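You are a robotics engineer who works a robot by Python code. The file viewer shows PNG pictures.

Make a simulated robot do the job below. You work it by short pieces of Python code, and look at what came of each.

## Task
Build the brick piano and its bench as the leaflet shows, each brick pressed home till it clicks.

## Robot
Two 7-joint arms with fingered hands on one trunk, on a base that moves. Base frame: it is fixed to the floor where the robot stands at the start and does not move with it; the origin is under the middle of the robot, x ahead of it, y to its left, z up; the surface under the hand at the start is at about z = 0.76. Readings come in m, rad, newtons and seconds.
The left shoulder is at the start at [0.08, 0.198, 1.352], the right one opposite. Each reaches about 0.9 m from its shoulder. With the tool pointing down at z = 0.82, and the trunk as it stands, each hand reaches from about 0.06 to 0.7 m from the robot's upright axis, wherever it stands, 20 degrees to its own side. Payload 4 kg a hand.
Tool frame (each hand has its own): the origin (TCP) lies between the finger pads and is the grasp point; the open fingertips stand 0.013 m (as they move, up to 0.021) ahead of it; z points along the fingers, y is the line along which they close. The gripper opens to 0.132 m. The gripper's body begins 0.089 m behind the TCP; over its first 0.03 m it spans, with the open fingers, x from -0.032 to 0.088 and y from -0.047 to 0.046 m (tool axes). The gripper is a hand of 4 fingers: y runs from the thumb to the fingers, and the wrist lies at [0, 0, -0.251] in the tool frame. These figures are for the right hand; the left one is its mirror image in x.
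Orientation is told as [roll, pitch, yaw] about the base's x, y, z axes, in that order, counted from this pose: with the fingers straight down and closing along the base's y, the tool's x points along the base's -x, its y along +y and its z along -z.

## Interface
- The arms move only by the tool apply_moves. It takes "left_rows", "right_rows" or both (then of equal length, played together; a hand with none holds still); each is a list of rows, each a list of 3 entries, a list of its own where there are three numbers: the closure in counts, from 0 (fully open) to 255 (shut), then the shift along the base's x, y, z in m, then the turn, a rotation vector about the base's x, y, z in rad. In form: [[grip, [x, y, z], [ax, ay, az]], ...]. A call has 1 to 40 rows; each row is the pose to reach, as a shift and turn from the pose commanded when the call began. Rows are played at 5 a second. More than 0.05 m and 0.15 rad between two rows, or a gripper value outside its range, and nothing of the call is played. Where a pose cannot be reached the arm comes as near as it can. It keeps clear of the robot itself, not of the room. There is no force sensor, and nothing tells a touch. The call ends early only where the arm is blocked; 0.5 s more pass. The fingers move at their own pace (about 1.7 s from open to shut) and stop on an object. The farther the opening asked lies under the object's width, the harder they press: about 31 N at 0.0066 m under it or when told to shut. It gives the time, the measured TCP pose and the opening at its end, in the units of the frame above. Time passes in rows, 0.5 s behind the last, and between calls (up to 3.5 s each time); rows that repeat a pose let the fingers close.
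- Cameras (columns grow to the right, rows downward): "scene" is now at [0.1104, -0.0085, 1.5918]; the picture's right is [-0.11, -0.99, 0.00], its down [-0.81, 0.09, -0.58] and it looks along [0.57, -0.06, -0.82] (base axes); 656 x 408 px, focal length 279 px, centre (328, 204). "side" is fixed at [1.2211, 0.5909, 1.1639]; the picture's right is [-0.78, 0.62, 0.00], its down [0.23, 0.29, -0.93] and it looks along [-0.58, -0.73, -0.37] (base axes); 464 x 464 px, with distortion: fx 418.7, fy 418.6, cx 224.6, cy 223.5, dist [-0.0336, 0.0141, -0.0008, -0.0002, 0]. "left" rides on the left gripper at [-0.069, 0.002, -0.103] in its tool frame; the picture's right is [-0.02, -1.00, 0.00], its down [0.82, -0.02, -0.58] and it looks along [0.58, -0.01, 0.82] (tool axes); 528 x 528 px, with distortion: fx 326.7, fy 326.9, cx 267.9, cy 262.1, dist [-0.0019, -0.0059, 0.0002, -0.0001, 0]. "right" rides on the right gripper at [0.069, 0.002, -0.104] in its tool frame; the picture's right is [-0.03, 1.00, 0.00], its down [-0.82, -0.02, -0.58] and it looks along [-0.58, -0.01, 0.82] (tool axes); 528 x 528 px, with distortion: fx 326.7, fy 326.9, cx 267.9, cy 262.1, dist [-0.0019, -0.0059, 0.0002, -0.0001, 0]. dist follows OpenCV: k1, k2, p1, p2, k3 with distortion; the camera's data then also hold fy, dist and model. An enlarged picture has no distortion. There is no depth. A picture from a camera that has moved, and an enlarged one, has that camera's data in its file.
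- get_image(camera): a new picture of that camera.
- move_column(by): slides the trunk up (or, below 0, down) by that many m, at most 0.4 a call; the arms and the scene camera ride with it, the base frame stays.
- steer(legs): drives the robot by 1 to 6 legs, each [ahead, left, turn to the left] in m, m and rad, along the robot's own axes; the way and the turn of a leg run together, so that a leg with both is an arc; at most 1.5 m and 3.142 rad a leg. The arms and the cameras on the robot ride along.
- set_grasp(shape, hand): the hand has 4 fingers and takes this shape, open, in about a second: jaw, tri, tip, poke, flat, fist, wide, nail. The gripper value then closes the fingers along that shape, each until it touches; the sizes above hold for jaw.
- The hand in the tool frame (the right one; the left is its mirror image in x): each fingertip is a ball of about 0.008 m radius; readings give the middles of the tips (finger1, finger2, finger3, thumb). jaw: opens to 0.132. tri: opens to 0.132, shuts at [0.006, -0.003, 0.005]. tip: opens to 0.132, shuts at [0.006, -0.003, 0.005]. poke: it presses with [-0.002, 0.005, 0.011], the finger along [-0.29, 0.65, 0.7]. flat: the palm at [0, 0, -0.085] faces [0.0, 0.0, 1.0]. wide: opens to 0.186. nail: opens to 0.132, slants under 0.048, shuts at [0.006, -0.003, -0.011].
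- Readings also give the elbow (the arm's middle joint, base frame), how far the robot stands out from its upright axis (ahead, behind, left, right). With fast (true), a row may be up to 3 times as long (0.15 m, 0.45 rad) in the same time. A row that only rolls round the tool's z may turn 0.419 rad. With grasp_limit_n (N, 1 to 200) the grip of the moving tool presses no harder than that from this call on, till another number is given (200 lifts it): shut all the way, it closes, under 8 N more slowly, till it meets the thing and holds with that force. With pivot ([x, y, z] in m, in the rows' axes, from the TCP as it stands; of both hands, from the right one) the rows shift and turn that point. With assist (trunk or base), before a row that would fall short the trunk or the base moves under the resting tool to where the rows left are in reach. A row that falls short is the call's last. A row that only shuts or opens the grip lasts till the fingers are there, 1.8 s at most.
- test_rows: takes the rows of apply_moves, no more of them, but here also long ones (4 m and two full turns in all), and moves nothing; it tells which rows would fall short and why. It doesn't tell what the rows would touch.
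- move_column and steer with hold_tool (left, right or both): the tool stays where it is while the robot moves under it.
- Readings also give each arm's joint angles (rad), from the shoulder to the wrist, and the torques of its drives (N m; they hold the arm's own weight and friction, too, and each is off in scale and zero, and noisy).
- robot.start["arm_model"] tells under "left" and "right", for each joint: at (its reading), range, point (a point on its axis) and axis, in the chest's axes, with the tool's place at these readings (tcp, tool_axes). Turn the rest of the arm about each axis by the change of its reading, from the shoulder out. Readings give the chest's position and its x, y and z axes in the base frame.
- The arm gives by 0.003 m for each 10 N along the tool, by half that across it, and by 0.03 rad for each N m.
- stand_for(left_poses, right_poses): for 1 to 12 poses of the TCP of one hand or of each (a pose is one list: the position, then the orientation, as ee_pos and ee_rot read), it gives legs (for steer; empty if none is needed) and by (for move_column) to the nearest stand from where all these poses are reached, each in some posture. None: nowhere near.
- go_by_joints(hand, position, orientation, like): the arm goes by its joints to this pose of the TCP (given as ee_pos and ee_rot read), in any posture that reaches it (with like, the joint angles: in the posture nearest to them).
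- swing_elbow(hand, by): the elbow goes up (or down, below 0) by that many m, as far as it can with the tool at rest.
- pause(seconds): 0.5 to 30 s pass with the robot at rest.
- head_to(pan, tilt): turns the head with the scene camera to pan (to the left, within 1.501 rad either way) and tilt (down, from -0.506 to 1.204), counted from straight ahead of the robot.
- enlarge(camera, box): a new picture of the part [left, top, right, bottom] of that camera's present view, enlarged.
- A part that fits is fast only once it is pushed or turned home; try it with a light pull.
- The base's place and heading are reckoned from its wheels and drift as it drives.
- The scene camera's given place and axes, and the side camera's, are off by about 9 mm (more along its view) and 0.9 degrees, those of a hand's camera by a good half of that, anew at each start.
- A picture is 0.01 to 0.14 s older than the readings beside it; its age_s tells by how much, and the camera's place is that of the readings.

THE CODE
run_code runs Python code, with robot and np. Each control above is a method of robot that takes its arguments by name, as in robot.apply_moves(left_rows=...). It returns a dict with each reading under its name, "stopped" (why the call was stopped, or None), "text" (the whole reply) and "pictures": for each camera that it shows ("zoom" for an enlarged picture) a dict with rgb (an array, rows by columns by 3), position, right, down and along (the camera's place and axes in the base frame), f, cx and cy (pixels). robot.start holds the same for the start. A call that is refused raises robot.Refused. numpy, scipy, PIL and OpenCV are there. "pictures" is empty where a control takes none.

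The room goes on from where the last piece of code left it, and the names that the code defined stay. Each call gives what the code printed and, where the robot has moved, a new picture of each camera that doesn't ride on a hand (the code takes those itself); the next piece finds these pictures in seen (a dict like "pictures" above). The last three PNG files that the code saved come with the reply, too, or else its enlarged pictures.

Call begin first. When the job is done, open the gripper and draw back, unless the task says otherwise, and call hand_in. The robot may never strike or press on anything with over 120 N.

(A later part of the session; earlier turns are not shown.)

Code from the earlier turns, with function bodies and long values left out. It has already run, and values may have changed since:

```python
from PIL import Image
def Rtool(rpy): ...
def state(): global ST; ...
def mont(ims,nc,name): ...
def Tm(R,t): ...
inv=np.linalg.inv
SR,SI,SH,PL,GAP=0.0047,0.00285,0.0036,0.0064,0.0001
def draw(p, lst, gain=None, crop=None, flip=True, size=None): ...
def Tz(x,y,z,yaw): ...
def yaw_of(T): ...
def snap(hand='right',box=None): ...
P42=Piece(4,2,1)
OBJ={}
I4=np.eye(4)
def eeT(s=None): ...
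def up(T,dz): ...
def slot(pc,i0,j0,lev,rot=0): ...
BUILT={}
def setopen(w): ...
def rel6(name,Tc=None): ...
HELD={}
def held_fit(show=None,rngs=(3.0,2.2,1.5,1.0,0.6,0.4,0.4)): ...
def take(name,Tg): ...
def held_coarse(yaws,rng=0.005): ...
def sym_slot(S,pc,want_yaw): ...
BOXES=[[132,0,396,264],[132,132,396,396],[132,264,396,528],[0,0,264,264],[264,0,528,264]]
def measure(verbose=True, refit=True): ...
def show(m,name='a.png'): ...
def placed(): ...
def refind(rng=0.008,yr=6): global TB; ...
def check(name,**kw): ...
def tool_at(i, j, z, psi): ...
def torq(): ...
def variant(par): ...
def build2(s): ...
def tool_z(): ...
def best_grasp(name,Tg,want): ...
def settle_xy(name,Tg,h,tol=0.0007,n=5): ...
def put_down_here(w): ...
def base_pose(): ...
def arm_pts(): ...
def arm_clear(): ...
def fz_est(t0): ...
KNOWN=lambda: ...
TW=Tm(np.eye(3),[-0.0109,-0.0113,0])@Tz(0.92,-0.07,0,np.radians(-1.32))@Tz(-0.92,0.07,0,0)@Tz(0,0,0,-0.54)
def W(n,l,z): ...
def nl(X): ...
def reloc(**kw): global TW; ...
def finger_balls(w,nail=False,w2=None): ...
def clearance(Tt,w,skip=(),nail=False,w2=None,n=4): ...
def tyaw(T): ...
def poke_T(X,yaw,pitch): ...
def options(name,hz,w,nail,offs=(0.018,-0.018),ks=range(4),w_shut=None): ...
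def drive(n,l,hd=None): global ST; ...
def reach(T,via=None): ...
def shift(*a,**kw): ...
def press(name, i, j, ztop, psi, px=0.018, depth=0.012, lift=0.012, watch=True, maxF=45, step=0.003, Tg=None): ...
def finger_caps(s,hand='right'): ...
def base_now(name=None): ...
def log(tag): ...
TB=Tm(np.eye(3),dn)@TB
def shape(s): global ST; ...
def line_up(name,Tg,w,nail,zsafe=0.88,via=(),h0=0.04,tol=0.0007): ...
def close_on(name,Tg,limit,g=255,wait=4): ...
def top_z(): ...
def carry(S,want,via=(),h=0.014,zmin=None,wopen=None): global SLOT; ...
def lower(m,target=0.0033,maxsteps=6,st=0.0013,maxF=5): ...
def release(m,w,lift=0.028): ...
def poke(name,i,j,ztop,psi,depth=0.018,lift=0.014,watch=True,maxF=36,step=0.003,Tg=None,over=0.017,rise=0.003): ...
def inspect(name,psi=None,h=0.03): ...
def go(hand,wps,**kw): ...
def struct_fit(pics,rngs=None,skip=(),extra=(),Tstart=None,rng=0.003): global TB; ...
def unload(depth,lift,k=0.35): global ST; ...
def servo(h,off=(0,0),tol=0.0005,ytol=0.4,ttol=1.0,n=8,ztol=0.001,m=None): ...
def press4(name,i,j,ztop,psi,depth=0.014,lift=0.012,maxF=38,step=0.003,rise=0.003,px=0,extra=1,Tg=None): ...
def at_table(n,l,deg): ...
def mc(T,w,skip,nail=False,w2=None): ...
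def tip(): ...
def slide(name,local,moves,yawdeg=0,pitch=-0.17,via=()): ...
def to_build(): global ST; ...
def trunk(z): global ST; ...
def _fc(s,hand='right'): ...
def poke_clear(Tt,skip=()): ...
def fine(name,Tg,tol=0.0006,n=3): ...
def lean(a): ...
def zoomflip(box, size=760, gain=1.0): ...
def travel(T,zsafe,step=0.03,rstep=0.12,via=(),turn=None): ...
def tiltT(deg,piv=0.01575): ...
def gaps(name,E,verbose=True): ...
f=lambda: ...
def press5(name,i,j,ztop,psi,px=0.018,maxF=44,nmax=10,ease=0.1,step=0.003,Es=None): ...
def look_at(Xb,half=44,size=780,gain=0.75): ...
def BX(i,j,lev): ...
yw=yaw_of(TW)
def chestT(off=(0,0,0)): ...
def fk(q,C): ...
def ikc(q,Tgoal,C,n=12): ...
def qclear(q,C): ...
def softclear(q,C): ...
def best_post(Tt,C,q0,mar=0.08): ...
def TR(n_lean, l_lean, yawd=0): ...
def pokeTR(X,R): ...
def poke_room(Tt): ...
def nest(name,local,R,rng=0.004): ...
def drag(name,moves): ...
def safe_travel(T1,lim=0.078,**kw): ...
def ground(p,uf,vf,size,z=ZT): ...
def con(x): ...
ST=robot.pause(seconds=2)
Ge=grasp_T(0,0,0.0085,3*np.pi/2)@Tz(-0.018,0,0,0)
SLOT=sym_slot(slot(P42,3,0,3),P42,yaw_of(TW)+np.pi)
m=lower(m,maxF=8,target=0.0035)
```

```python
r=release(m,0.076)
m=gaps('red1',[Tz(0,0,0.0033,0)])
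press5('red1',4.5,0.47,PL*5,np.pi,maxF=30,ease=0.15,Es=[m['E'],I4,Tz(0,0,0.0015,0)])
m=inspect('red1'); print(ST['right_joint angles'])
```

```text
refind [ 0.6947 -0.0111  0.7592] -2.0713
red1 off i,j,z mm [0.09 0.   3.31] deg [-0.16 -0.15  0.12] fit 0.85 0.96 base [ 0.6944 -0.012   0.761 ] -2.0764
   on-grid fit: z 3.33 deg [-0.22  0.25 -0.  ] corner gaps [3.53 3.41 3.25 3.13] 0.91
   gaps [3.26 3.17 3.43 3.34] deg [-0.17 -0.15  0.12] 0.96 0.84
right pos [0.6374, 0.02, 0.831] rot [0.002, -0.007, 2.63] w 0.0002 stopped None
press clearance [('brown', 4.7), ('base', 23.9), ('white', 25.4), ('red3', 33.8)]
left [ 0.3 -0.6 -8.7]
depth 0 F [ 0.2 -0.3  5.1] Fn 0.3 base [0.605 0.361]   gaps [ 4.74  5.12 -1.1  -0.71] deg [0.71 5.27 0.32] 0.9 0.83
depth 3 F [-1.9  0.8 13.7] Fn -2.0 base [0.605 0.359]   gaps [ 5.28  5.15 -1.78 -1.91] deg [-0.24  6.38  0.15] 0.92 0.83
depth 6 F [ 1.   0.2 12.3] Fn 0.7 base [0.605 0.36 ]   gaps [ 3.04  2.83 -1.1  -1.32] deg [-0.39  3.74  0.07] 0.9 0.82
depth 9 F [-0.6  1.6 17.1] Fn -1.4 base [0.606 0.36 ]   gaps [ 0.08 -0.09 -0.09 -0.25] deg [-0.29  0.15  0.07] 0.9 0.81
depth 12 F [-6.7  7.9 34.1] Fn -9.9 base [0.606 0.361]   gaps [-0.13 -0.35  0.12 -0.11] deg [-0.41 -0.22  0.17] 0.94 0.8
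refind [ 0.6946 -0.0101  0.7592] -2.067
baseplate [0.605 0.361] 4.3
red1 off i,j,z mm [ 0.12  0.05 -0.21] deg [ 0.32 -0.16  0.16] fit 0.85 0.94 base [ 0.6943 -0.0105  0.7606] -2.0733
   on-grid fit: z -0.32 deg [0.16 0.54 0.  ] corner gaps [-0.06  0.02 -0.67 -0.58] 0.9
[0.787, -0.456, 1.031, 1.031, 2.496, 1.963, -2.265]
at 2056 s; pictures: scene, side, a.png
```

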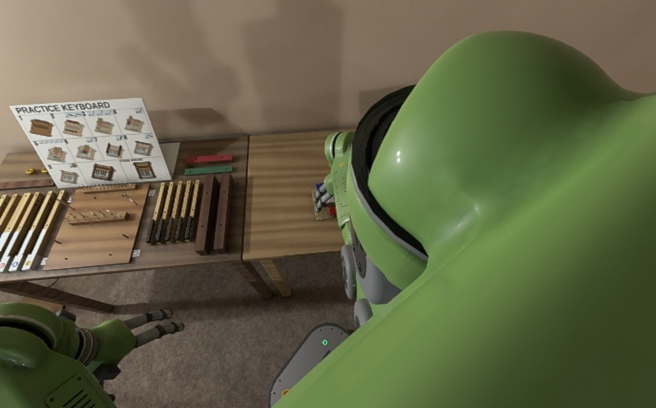

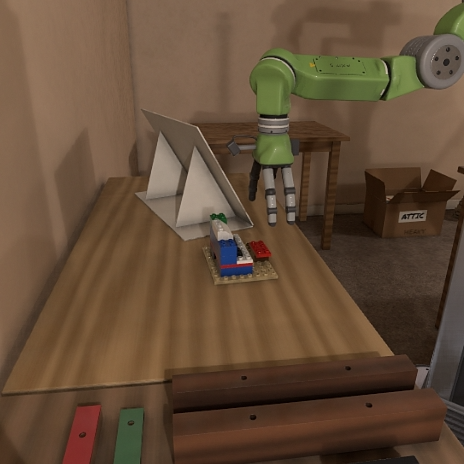

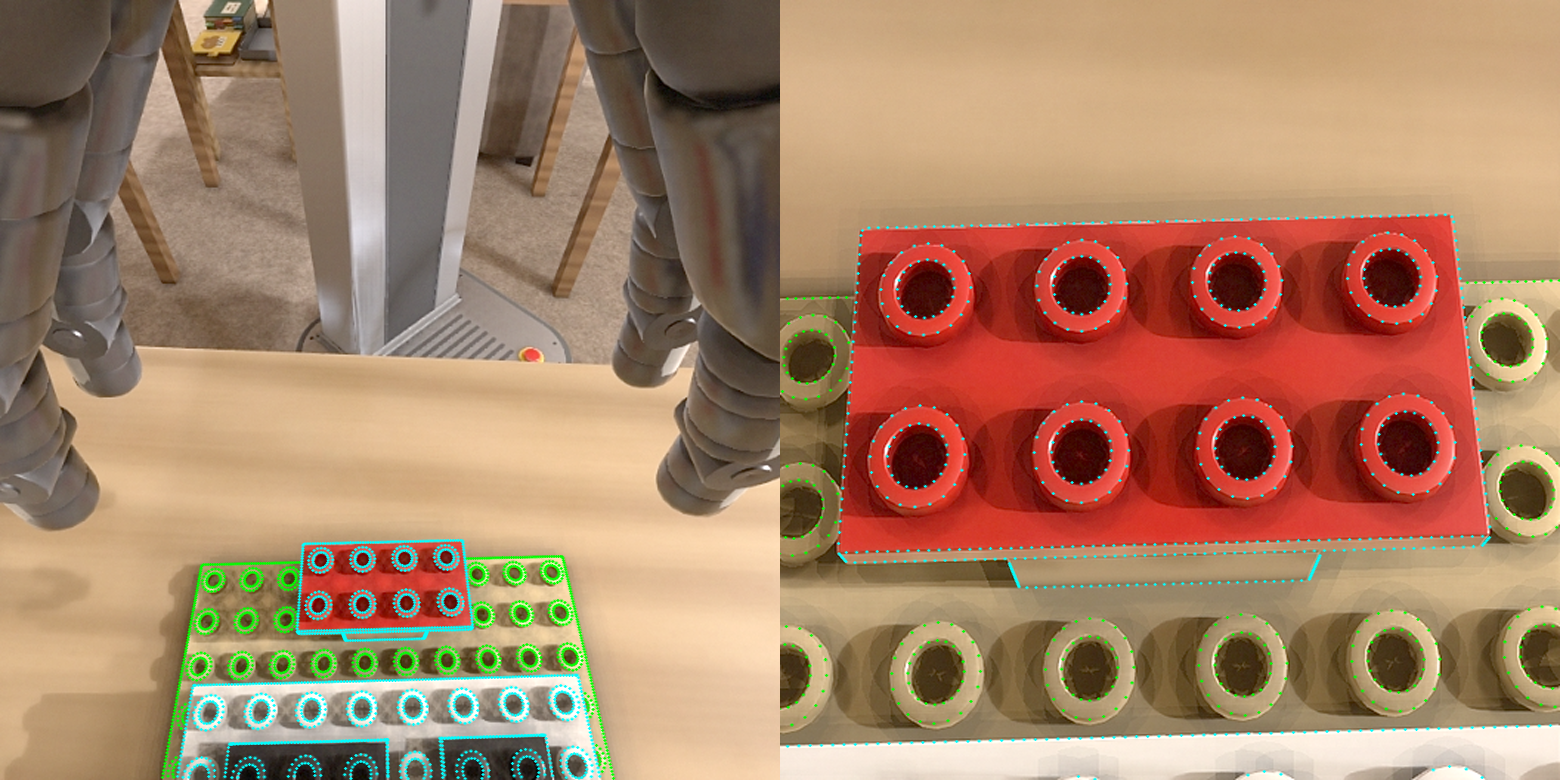

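```python
travel(Tm(Rtool([0,0,yw+0.07]),W(0.53,0.37,0.88)),0,step=0.015,rstep=0.11); state()
drive(-0.17,0.43); state(); print(nl(eeT()[:3,3]),ST['right_joint angles'])
Rv=Rtool([0,-0.45,yw+0.07]); T1=Tm(Rv,W(0.475,0.352,0.80)); print(clearance(T1,0.132),reach(T1))
q,e=ikc(np.array(ST['right_joint angles']),T1,chestT()); print(q.round(2),e)
```

```text
right pos [0.6378, 0.0339, 0.8799] rot [-0.003, 0.005, 0.283] w 0.1317 stopped None
right pos [0.6341, 0.0362, 0.8815] rot [-0.007, -0.004, -0.505] w 0.1317 stopped None
base at [-0.163  0.428] 0.228 stopped None
[0.373 0.372] [0.74, -0.326, 0.663, 1.367, 2.419, 2.103, 0.846]
[('table', 17.8), ('base', 50.5), ('red1', 57.1), ('brown', 69.7)] every row is in reach
[ 0.82 -0.14  0.31  1.26  2.83  1.15  1.15] 0.01659044603111242
at 2066 s; pictures: scene, side
```

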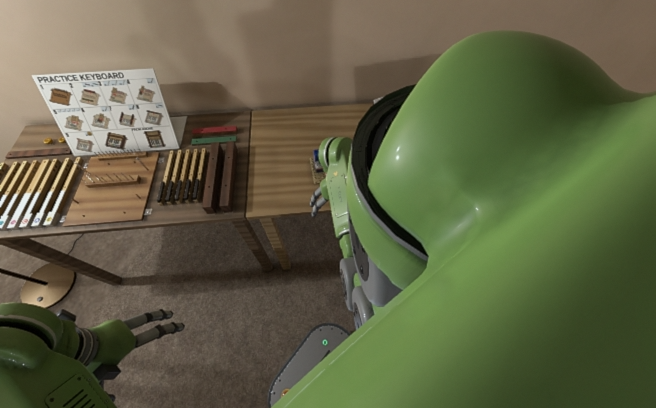

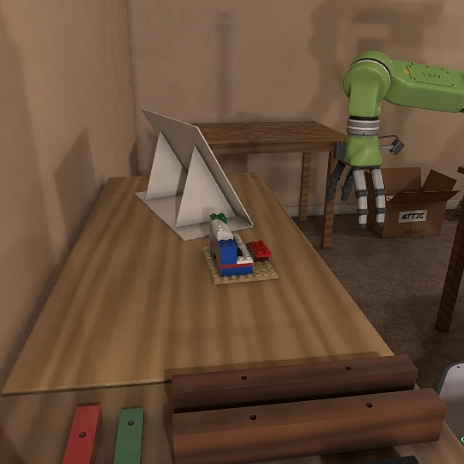

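```python
T1=Tm(Rtool([0,-0.35,yw+0.07]),W(0.485,0.352,0.797)); print(clearance(T1,0.132))
travel(up(T1,0.04),0,step=0.015,rstep=0.08); travel(T1,0,step=0.01); state()
p=reloc(showit=False); struct_fit([snap(box=b) for b in BOXES[:3]])
Image.fromarray(draw(snap(),[],size=1000)).save('s.png')
mont([look_at(BX(4.5,-0.5,1.5),half=48),look_at(BX(1.5,2.5,2.5),half=48)],2,'r.png')
mont([look_at(BX(7.5,2.5,2.5),half=48),look_at(BX(7,4.5,9),half=48)],2,'t.png')
```

```text
[('table', 16.2), ('base', 39.6), ('red1', 48.9), ('brown', 62.4)]
right pos [0.5894, 0.0457, 0.8368] rot [0.001, -0.349, -0.505] w 0.1317 stopped None
right pos [0.5889, 0.0477, 0.7974] rot [0.001, -0.35, -0.5] w 0.1317 stopped None
reloc mm [ 1.6 -5.5  0. ] deg -0.45 {'n': 5223, 'inl': 0.27, 'med': 0.288} ['base', 'b22a', 'orange', 'b22c', 'red3', 'red2', 'white', 'k2', 'k3', 'b24b', 'b24c', 'b22b', 'b24a', 'slope', 'green', 'brown', 'red1']
at 2072 s; pictures: scene, side, s.png, r.png, t.png
```

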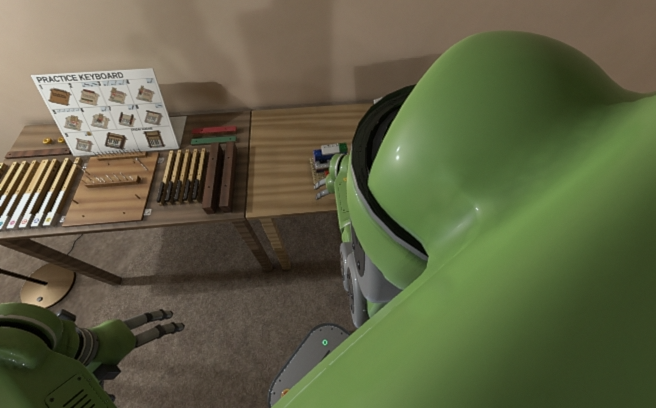

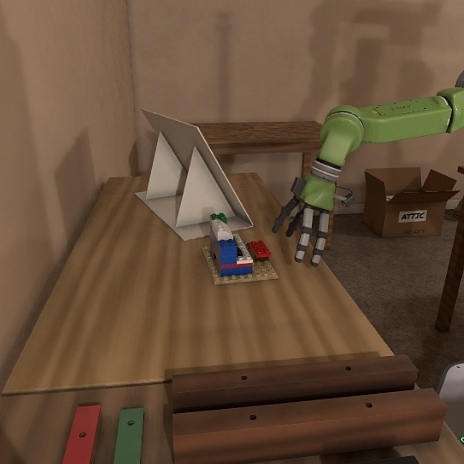

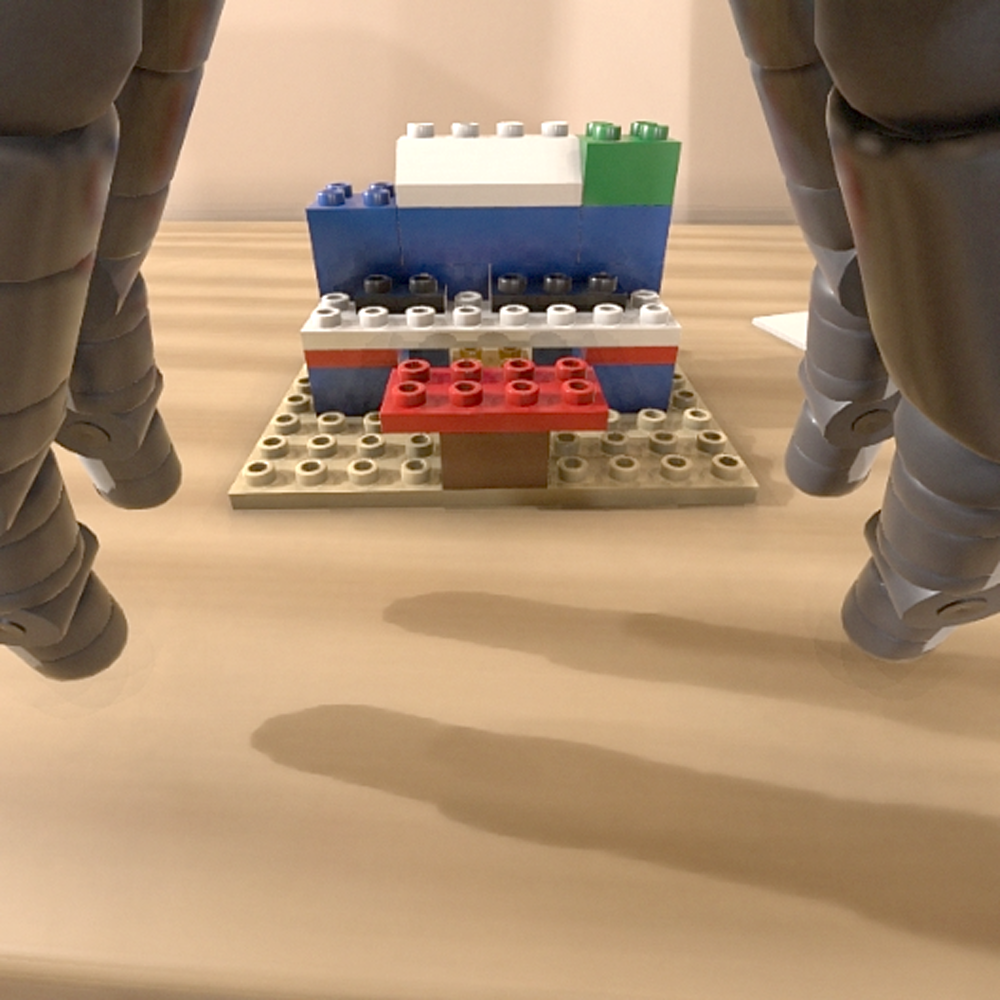

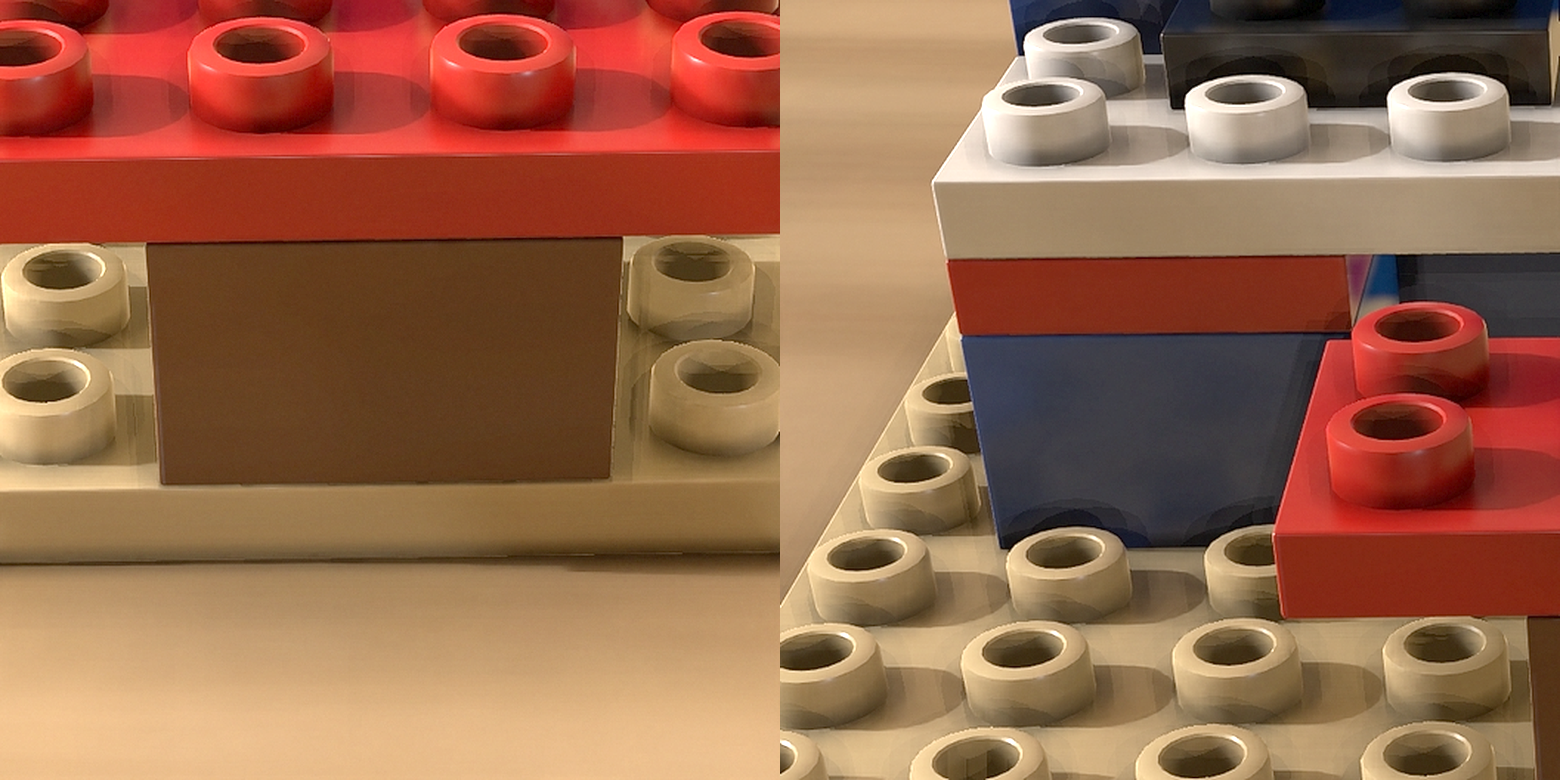

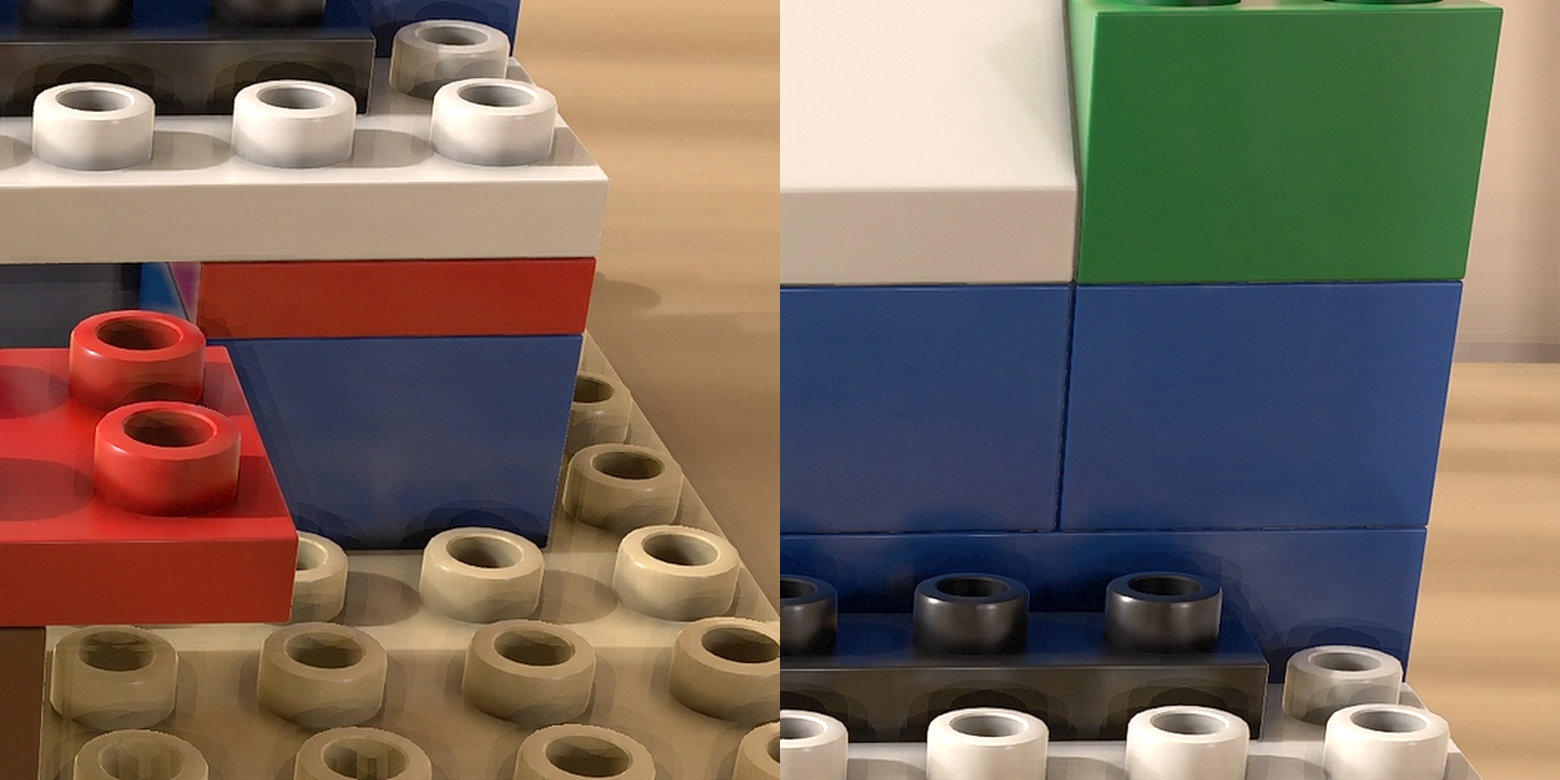

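```python
yw=yaw_of(TW)
travel(up(eeT(),0.05),0,step=0.015)
travel(Tm(Rtool([0,0,yw+1.2]),W(0.47,0.53,0.90)),0,step=0.018,rstep=0.1); state()
drive(0.105,0.43); state(); print(nl(eeT()[:3,3]),ST['right_joint angles'])
Rv=Rtool([0,0,yw+np.radians(184)])
travel(Tm(Rv,W(0.755,0.50,0.88)),0,step=0.018,rstep=0.1)
T1=Tm(Rv,W(0.748,0.375,0.80)); print(clearance(T1,0.132),reach(T1,via=up(T1,0.08)))
travel(up(T1,0.08),0,step=0.015); state(); p=reloc(showit=False)
T1=Tm(Rv,W(0.748,0.375,0.805)); travel(T1,0,step=0.01); state(); arm_clear(); refind(rng=0.006,yr=2)
Image.fromarray(draw(snap(),[],size=1000)).save('s.png')
mont([look_at(BX(6.8,6.5,9),half=56),look_at(BX(2.2,6.5,9),half=56)],2,'r.png')
mont([look_at(BX(6.8,6.5,3),half=56),look_at(BX(2.2,6.5,3),half=56)],2,'t.png')
```

```text
right pos [0.5889, 0.0488, 0.8463] rot [0.001, -0.35, -0.5] w 0.1317 stopped None
right pos [0.6756, 0.202, 0.8988] rot [-0.004, 0.001, 0.625] w 0.1317 stopped None
base at [0.106 0.43 ] 0.232 stopped None
[0.747 0.532] [0.422, 0.182, 0.552, 0.909, 2.473, 2.011, 0.089]
right pos [0.8991, 0.0183, 0.8805] rot [0.0, -0.002, 2.637] w 0.1317 stopped None
[('table', 25.6), ('base', 61.4), ('green', 69.4), ('slope', 69.5)] every row is in reach
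right pos [0.8213, -0.0838, 0.8815] rot [0.001, 0.0, 2.633] w 0.1317 stopped None
reloc mm [-3.6  1.4  0. ] deg -0.19 {'n': 3551, 'inl': 0.32, 'med': 0.23} ['base', 'b23a', 'b23b', 'red3', 'red2', 'red4', 'b24b', 'b24c', 'b22b', 'b24a', 'slope', 'green', 'red1']
right pos [0.821, -0.0802, 0.8057] rot [0.001, -0.002, 2.633] w 0.1317 stopped None
arm axis to leaflet 0.178 seg 4 pts(n,l,z) [[0.309, 0.351, 1.433], [0.326, 0.352, 1.266], [0.458, 0.36, 1.156], [0.748, 0.376, 1.058]]
refind [ 0.6915 -0.0129  0.7592] -2.0767
at 2092 s; pictures: scene, side, s.png, r.png, t.png
```

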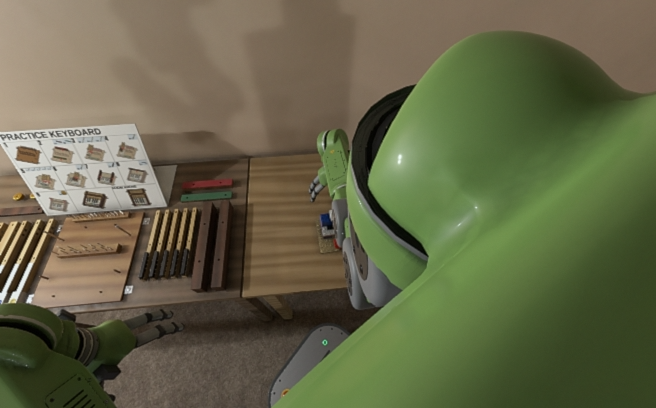

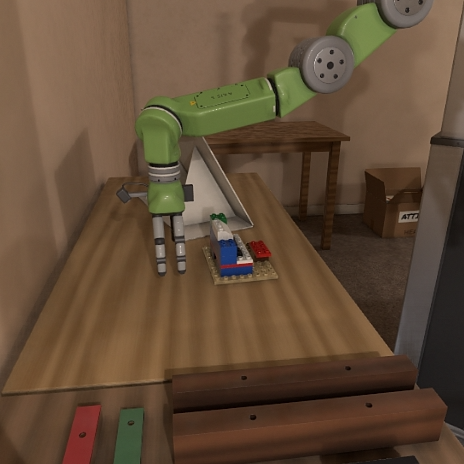

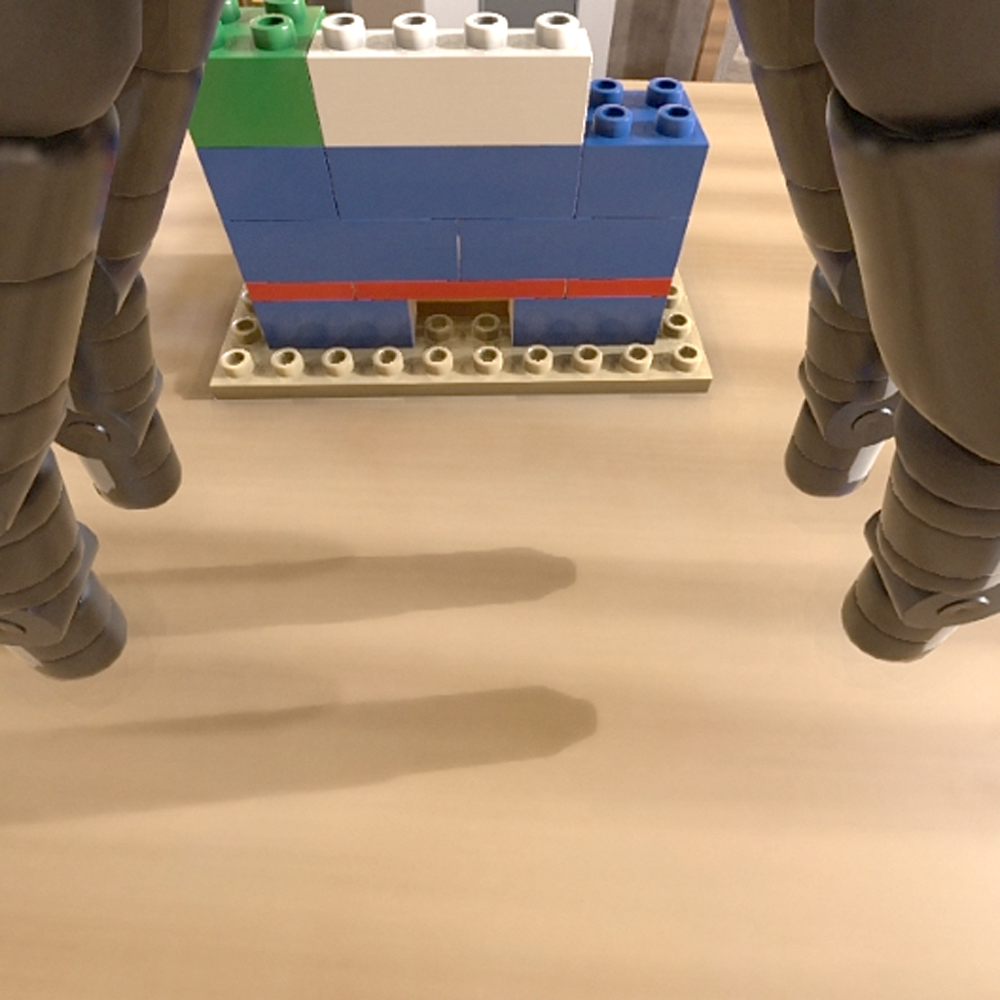

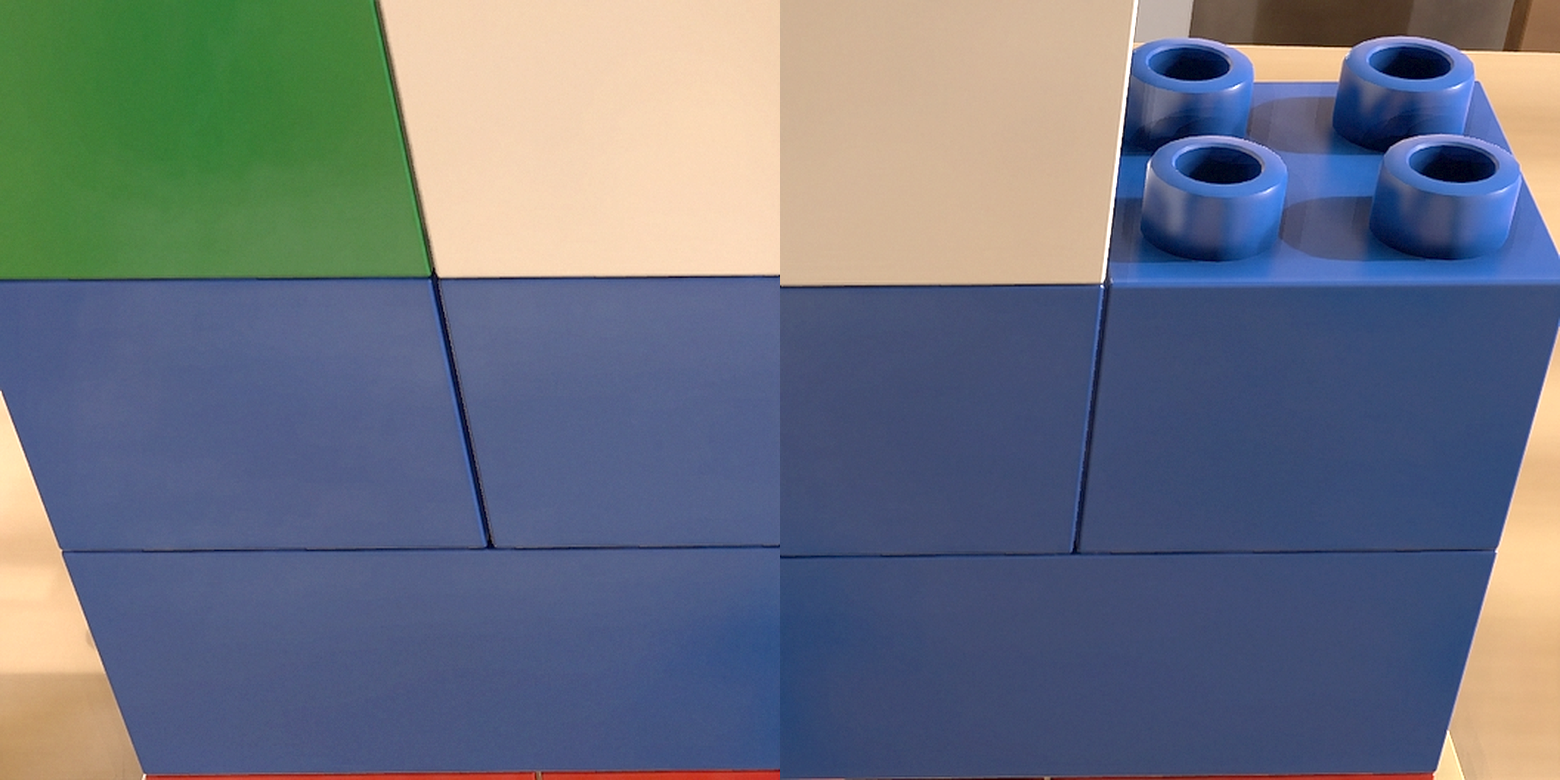

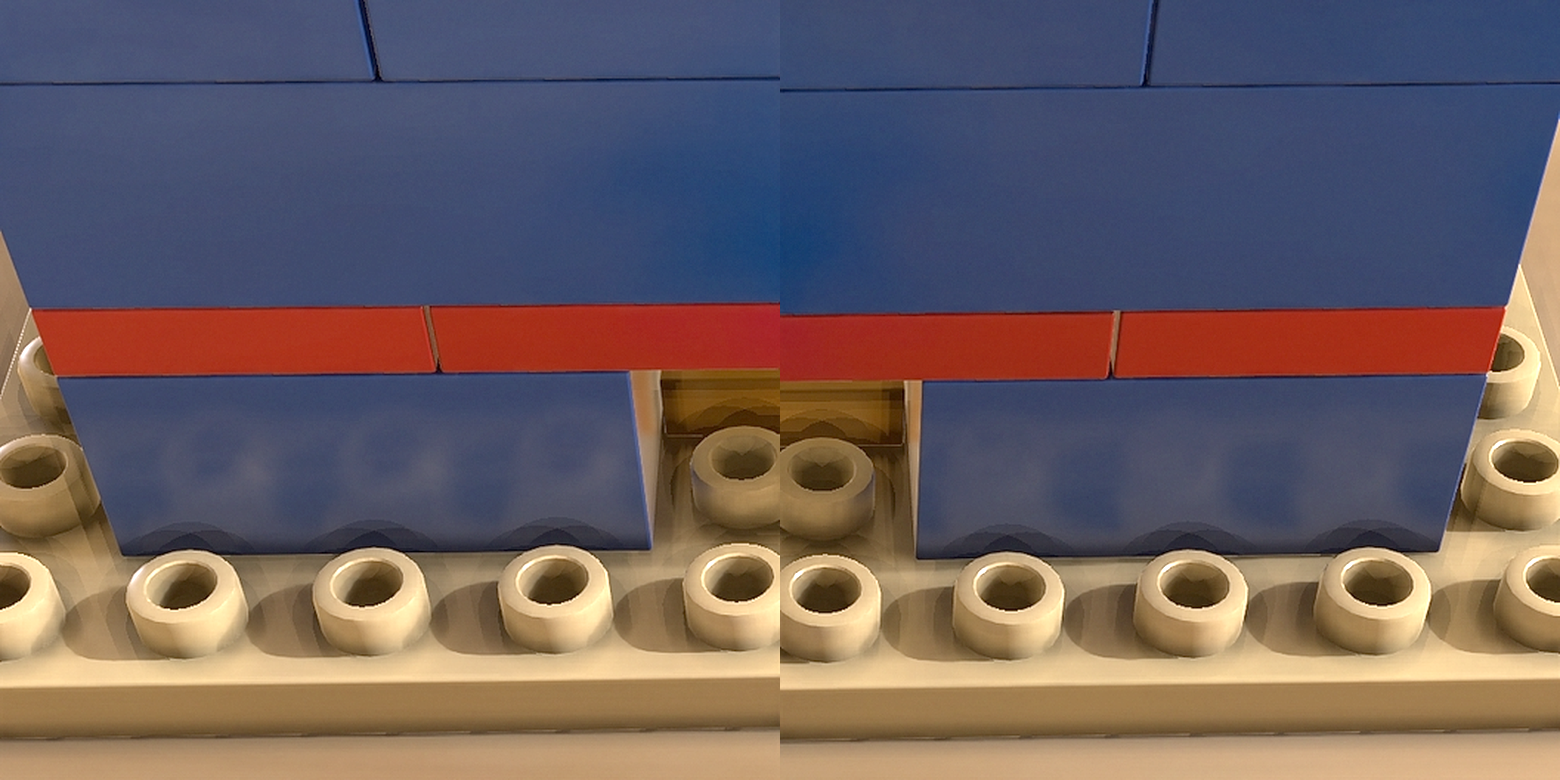

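```python
T=eeT()
print(np.round(T,3))
r=travel(up(eeT(),0.10),0,step=0.015)
print(np.round(eeT(),3))
r=travel(Tm(eeT()[:3,:3],W(0.755,0.52,0.92)),0,step=0.018)
print(np.round(eeT(),3))
try:
    state()
except Exception as e:
    print(e)
```

```text
[[ 0.873 -0.487 -0.     0.821]
 [-0.487 -0.873 -0.001 -0.08 ]
 [ 0.     0.001 -1.     0.806]
 [ 0.     0.     0.     1.   ]]
right pos [0.8201, -0.0809, 0.9039] rot [0.001, 0.0, 2.633] w 0.1317 stopped None
[[ 0.873 -0.487 -0.     0.82 ]
 [-0.487 -0.873 -0.001 -0.081]
 [ 0.     0.001 -1.     0.904]
 [ 0.     0.     0.     1.   ]]
right pos [0.9049, 0.0359, 0.9207] rot [0.003, -0.002, 2.633] w 0.1317 stopped None
[[ 0.873 -0.487 -0.003  0.905]
 [-0.487 -0.873 -0.002  0.036]
 [-0.002  0.003 -1.     0.921]
 [ 0.     0.     0.     1.   ]]
at 2097 s; pictures: scene, side
```

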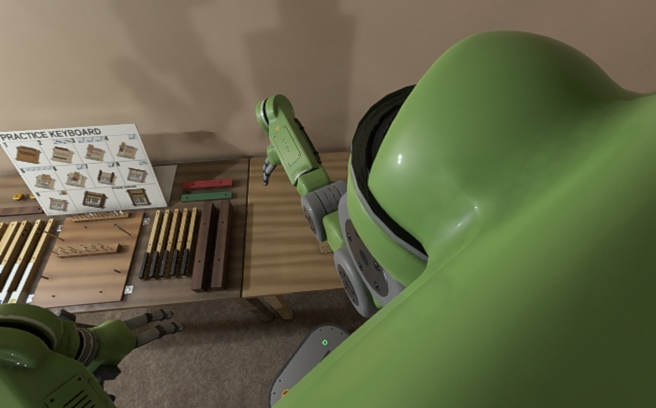

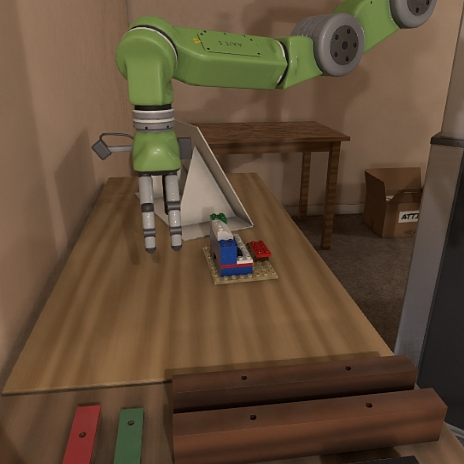

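```python
P,h=base_pose(); print(nl(P),h)
drive(-0.08,0.43)
print(np.round(eeT(),3), nl(eeT()[:3,3]))
```

```text
[0.11  0.429] 0.232
base at [-0.08   0.425] 0.227 stopped None
[[ 0.873 -0.488 -0.     0.744]
 [-0.488 -0.873 -0.001  0.14 ]
 [ 0.     0.001 -1.     0.922]
 [ 0.     0.     0.     1.   ]] [0.563 0.519]
at 2100 s; pictures: scene, side
```

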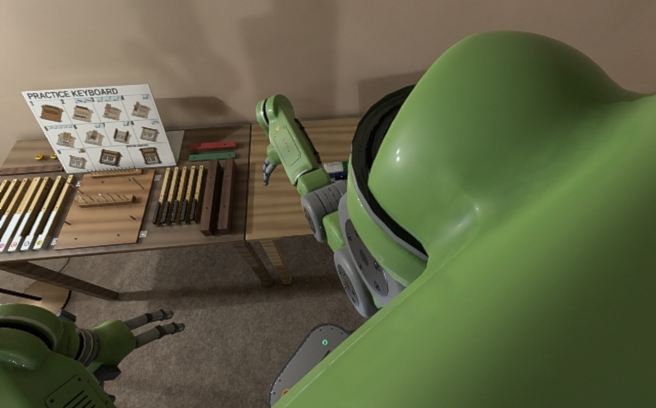

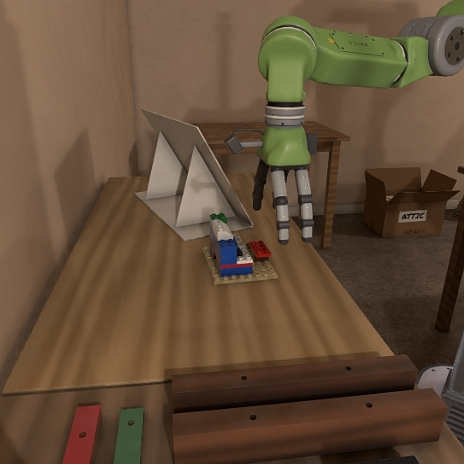

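```python
drive(-0.25,0.43)
print(nl(eeT()[:3,3]), eeT()[2,3])
z=robot.enlarge(camera='side',box=[190,195,295,300])
```

```text
base at [-0.183  0.431] 0.228 stopped stopped in leg 1: the robot was blocked (the scanner: something stands in the base's way); the commanded pose is now the measured one
[0.467 0.523] 0.921
at 2105 s; pictures: scene, side, 5779_zoom.png
```

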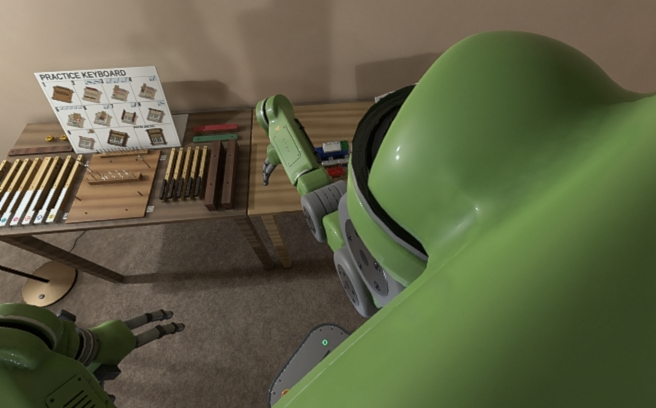

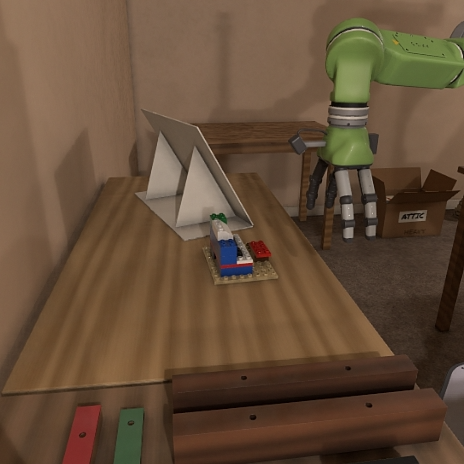

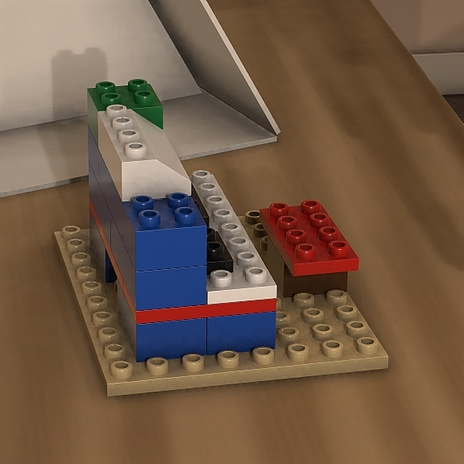

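```python
from PIL import Image
ims=[]
for pan,tilt in [(1.5,1.0),(-1.5,1.0)]:
    r=robot.head_to(pan=pan,tilt=tilt)
    p=robot.get_image(camera='scene')['pictures']['scene']
    ims.append(p['rgb'])
Image.fromarray(np.vstack(ims).astype(np.uint8)).save('behind.png')
print(r['text'][:1500])
```

```text
t: 2110.2
left_ee_pos: [0.4049, 0.6937, 1.0649]
left_ee_rot: [0.0, -0.003, 0.225]
left_grip_width: 0.1321
left_shape: jaw
left_fingertips: [[-0.0182, 0.0738, 0.0053], [0.0185, 0.0735, 0.0051], [0.0179, -0.0742, 0.0053], [-0.0183, -0.0742, 0.0047]]
left_joint angles: [-0.209, -0.86, 1.503, 1.398, 1.932, 2.766, -2.571]
left_joint torques: [-0.83, 3.99, 9.6, 6.13, 0.08, 0.08, -0.01]
left_elbow: [0.1125, 0.6904, 1.211]
right_ee_pos: [0.6662, 0.197, 0.921]
right_ee_rot: [0.001, -0.002, 2.632]
right_grip_width: 0.1317
right_shape: jaw
right_fingertips: [[0.0186, 0.0745, 0.0043], [-0.018, 0.0728, 0.0054], [-0.0176, -0.0742, 0.0049], [0.0176, -0.0741, 0.005]]
right_joint angles: [0.454, 0.106, 0.771, 0.77, 2.468, 2.023, -1.96]
right_joint torques: [0.65, 13.1, 13.41, 6.22, 0.04, 0.05, 0.09]
right_elbow: [0.365, 0.2647, 1.1862]
trunk travel left (down, up): [-0.842, -0.002]
robot x, y, heading: [0.0735, 0.4776, 0.228]
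stands out: [0.586, 0.275, 0.287, 0.486]
chest position: [0.079, 0.4775, 1.4321]
chest axes: [[0.9745, 0.2243, -0.0017], [-0.2243, 0.9745, 0.0007], [0.0018, -0.0003, 1.0]]
head pan, tilt: [-1.499, 1.0]
at 2110 s; pictures: scene, side, behind.png
```

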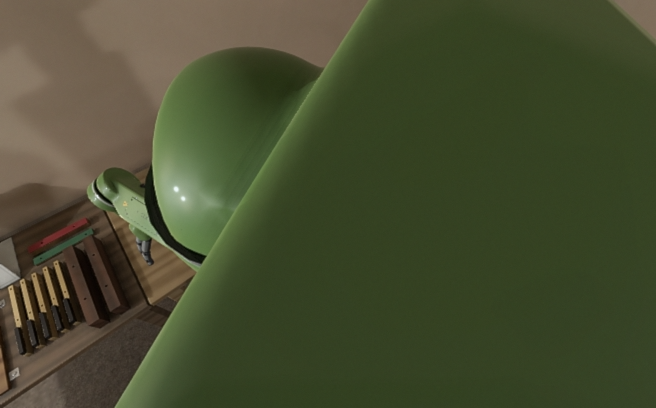

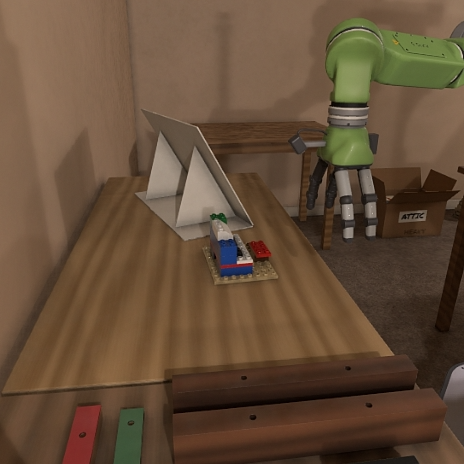

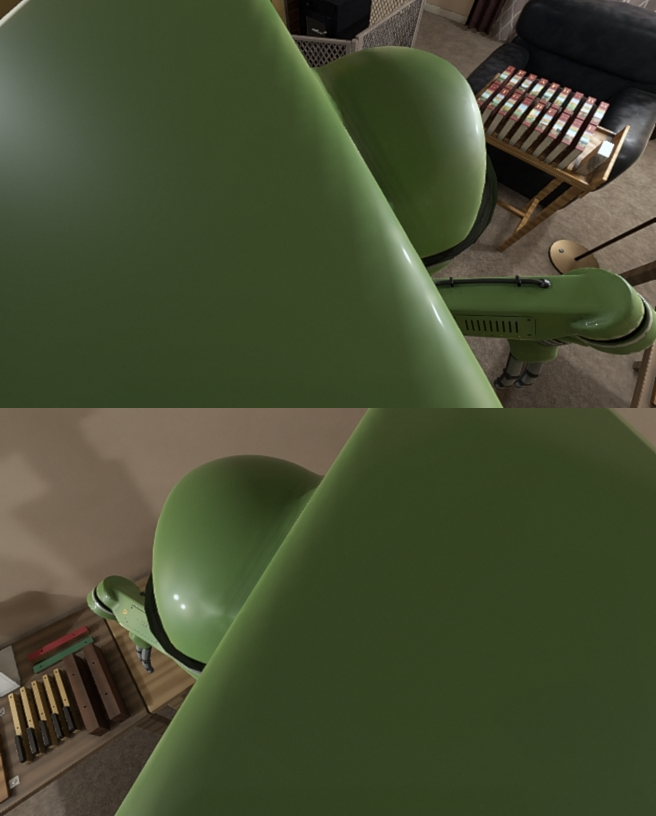

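```python
drive(-0.14,0.43)
r=travel(up(eeT(),0.06),0,step=0.015)
ims=[]
for pan,tilt in [(1.5,0.35),(-1.5,0.35)]:
    r=robot.head_to(pan=pan,tilt=tilt)
    p=robot.get_image(camera='scene')['pictures']['scene']
    ims.append(p['rgb'])
Image.fromarray(np.vstack(ims).astype(np.uint8)).save('behind.png')
r=robot.head_to(pan=-0.3,tilt=0.75)
z=robot.enlarge(camera='side',box=[190,195,295,300])
Image.fromarray(z['pictures']['zoom']['rgb'].astype(np.uint8)).save('final.png')
print(nl(eeT()[:3,3]), eeT()[2,3])
```

```text
base at [-0.137  0.433] 0.225 stopped None
right pos [0.7051, 0.1699, 0.9765] rot [0.005, -0.004, 2.63] w 0.1317 stopped None
[0.514 0.522] 0.9765
at 2121 s; pictures: scene, side, behind.png, final.png
```

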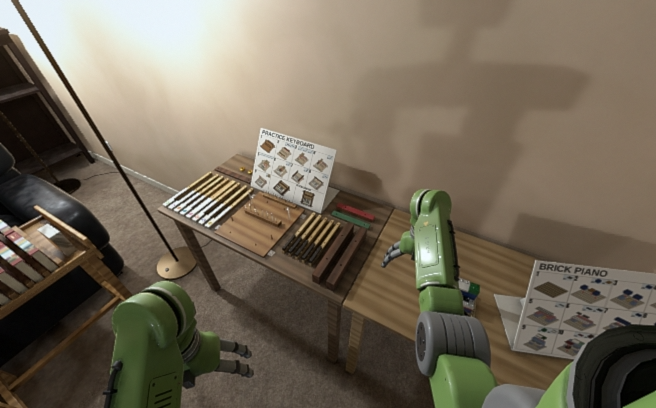

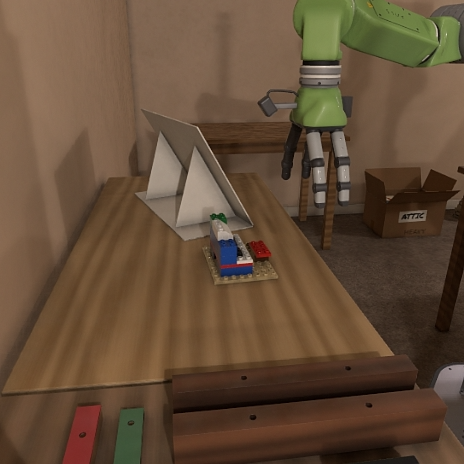

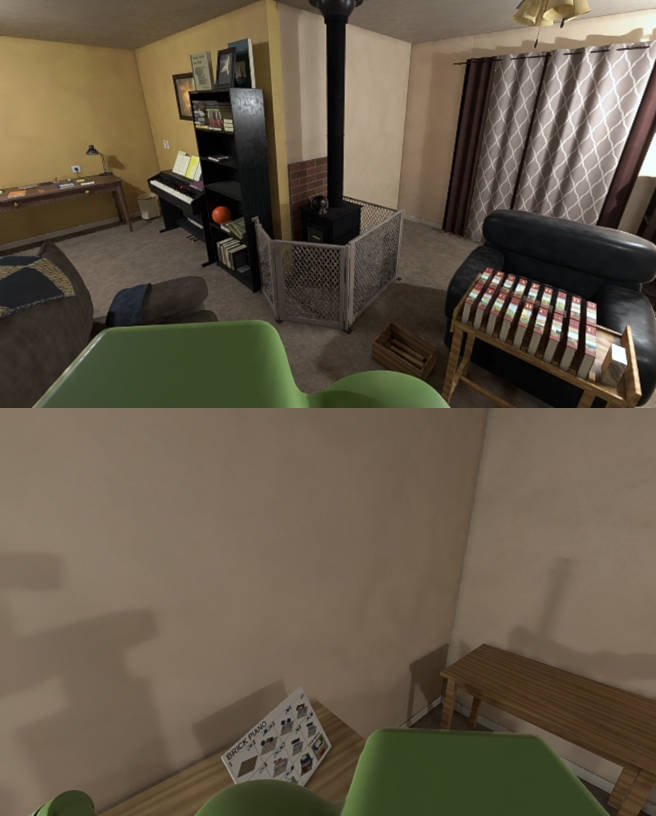

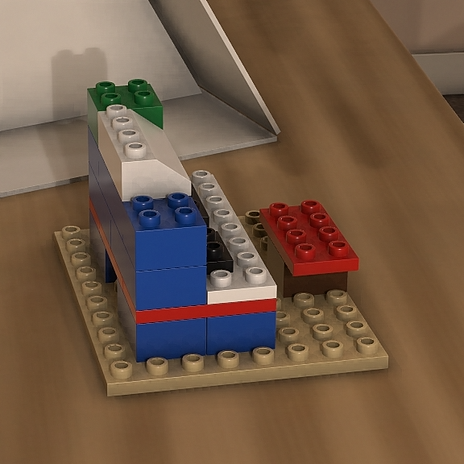

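Request:
hand_in()

```text
Handed in.
```

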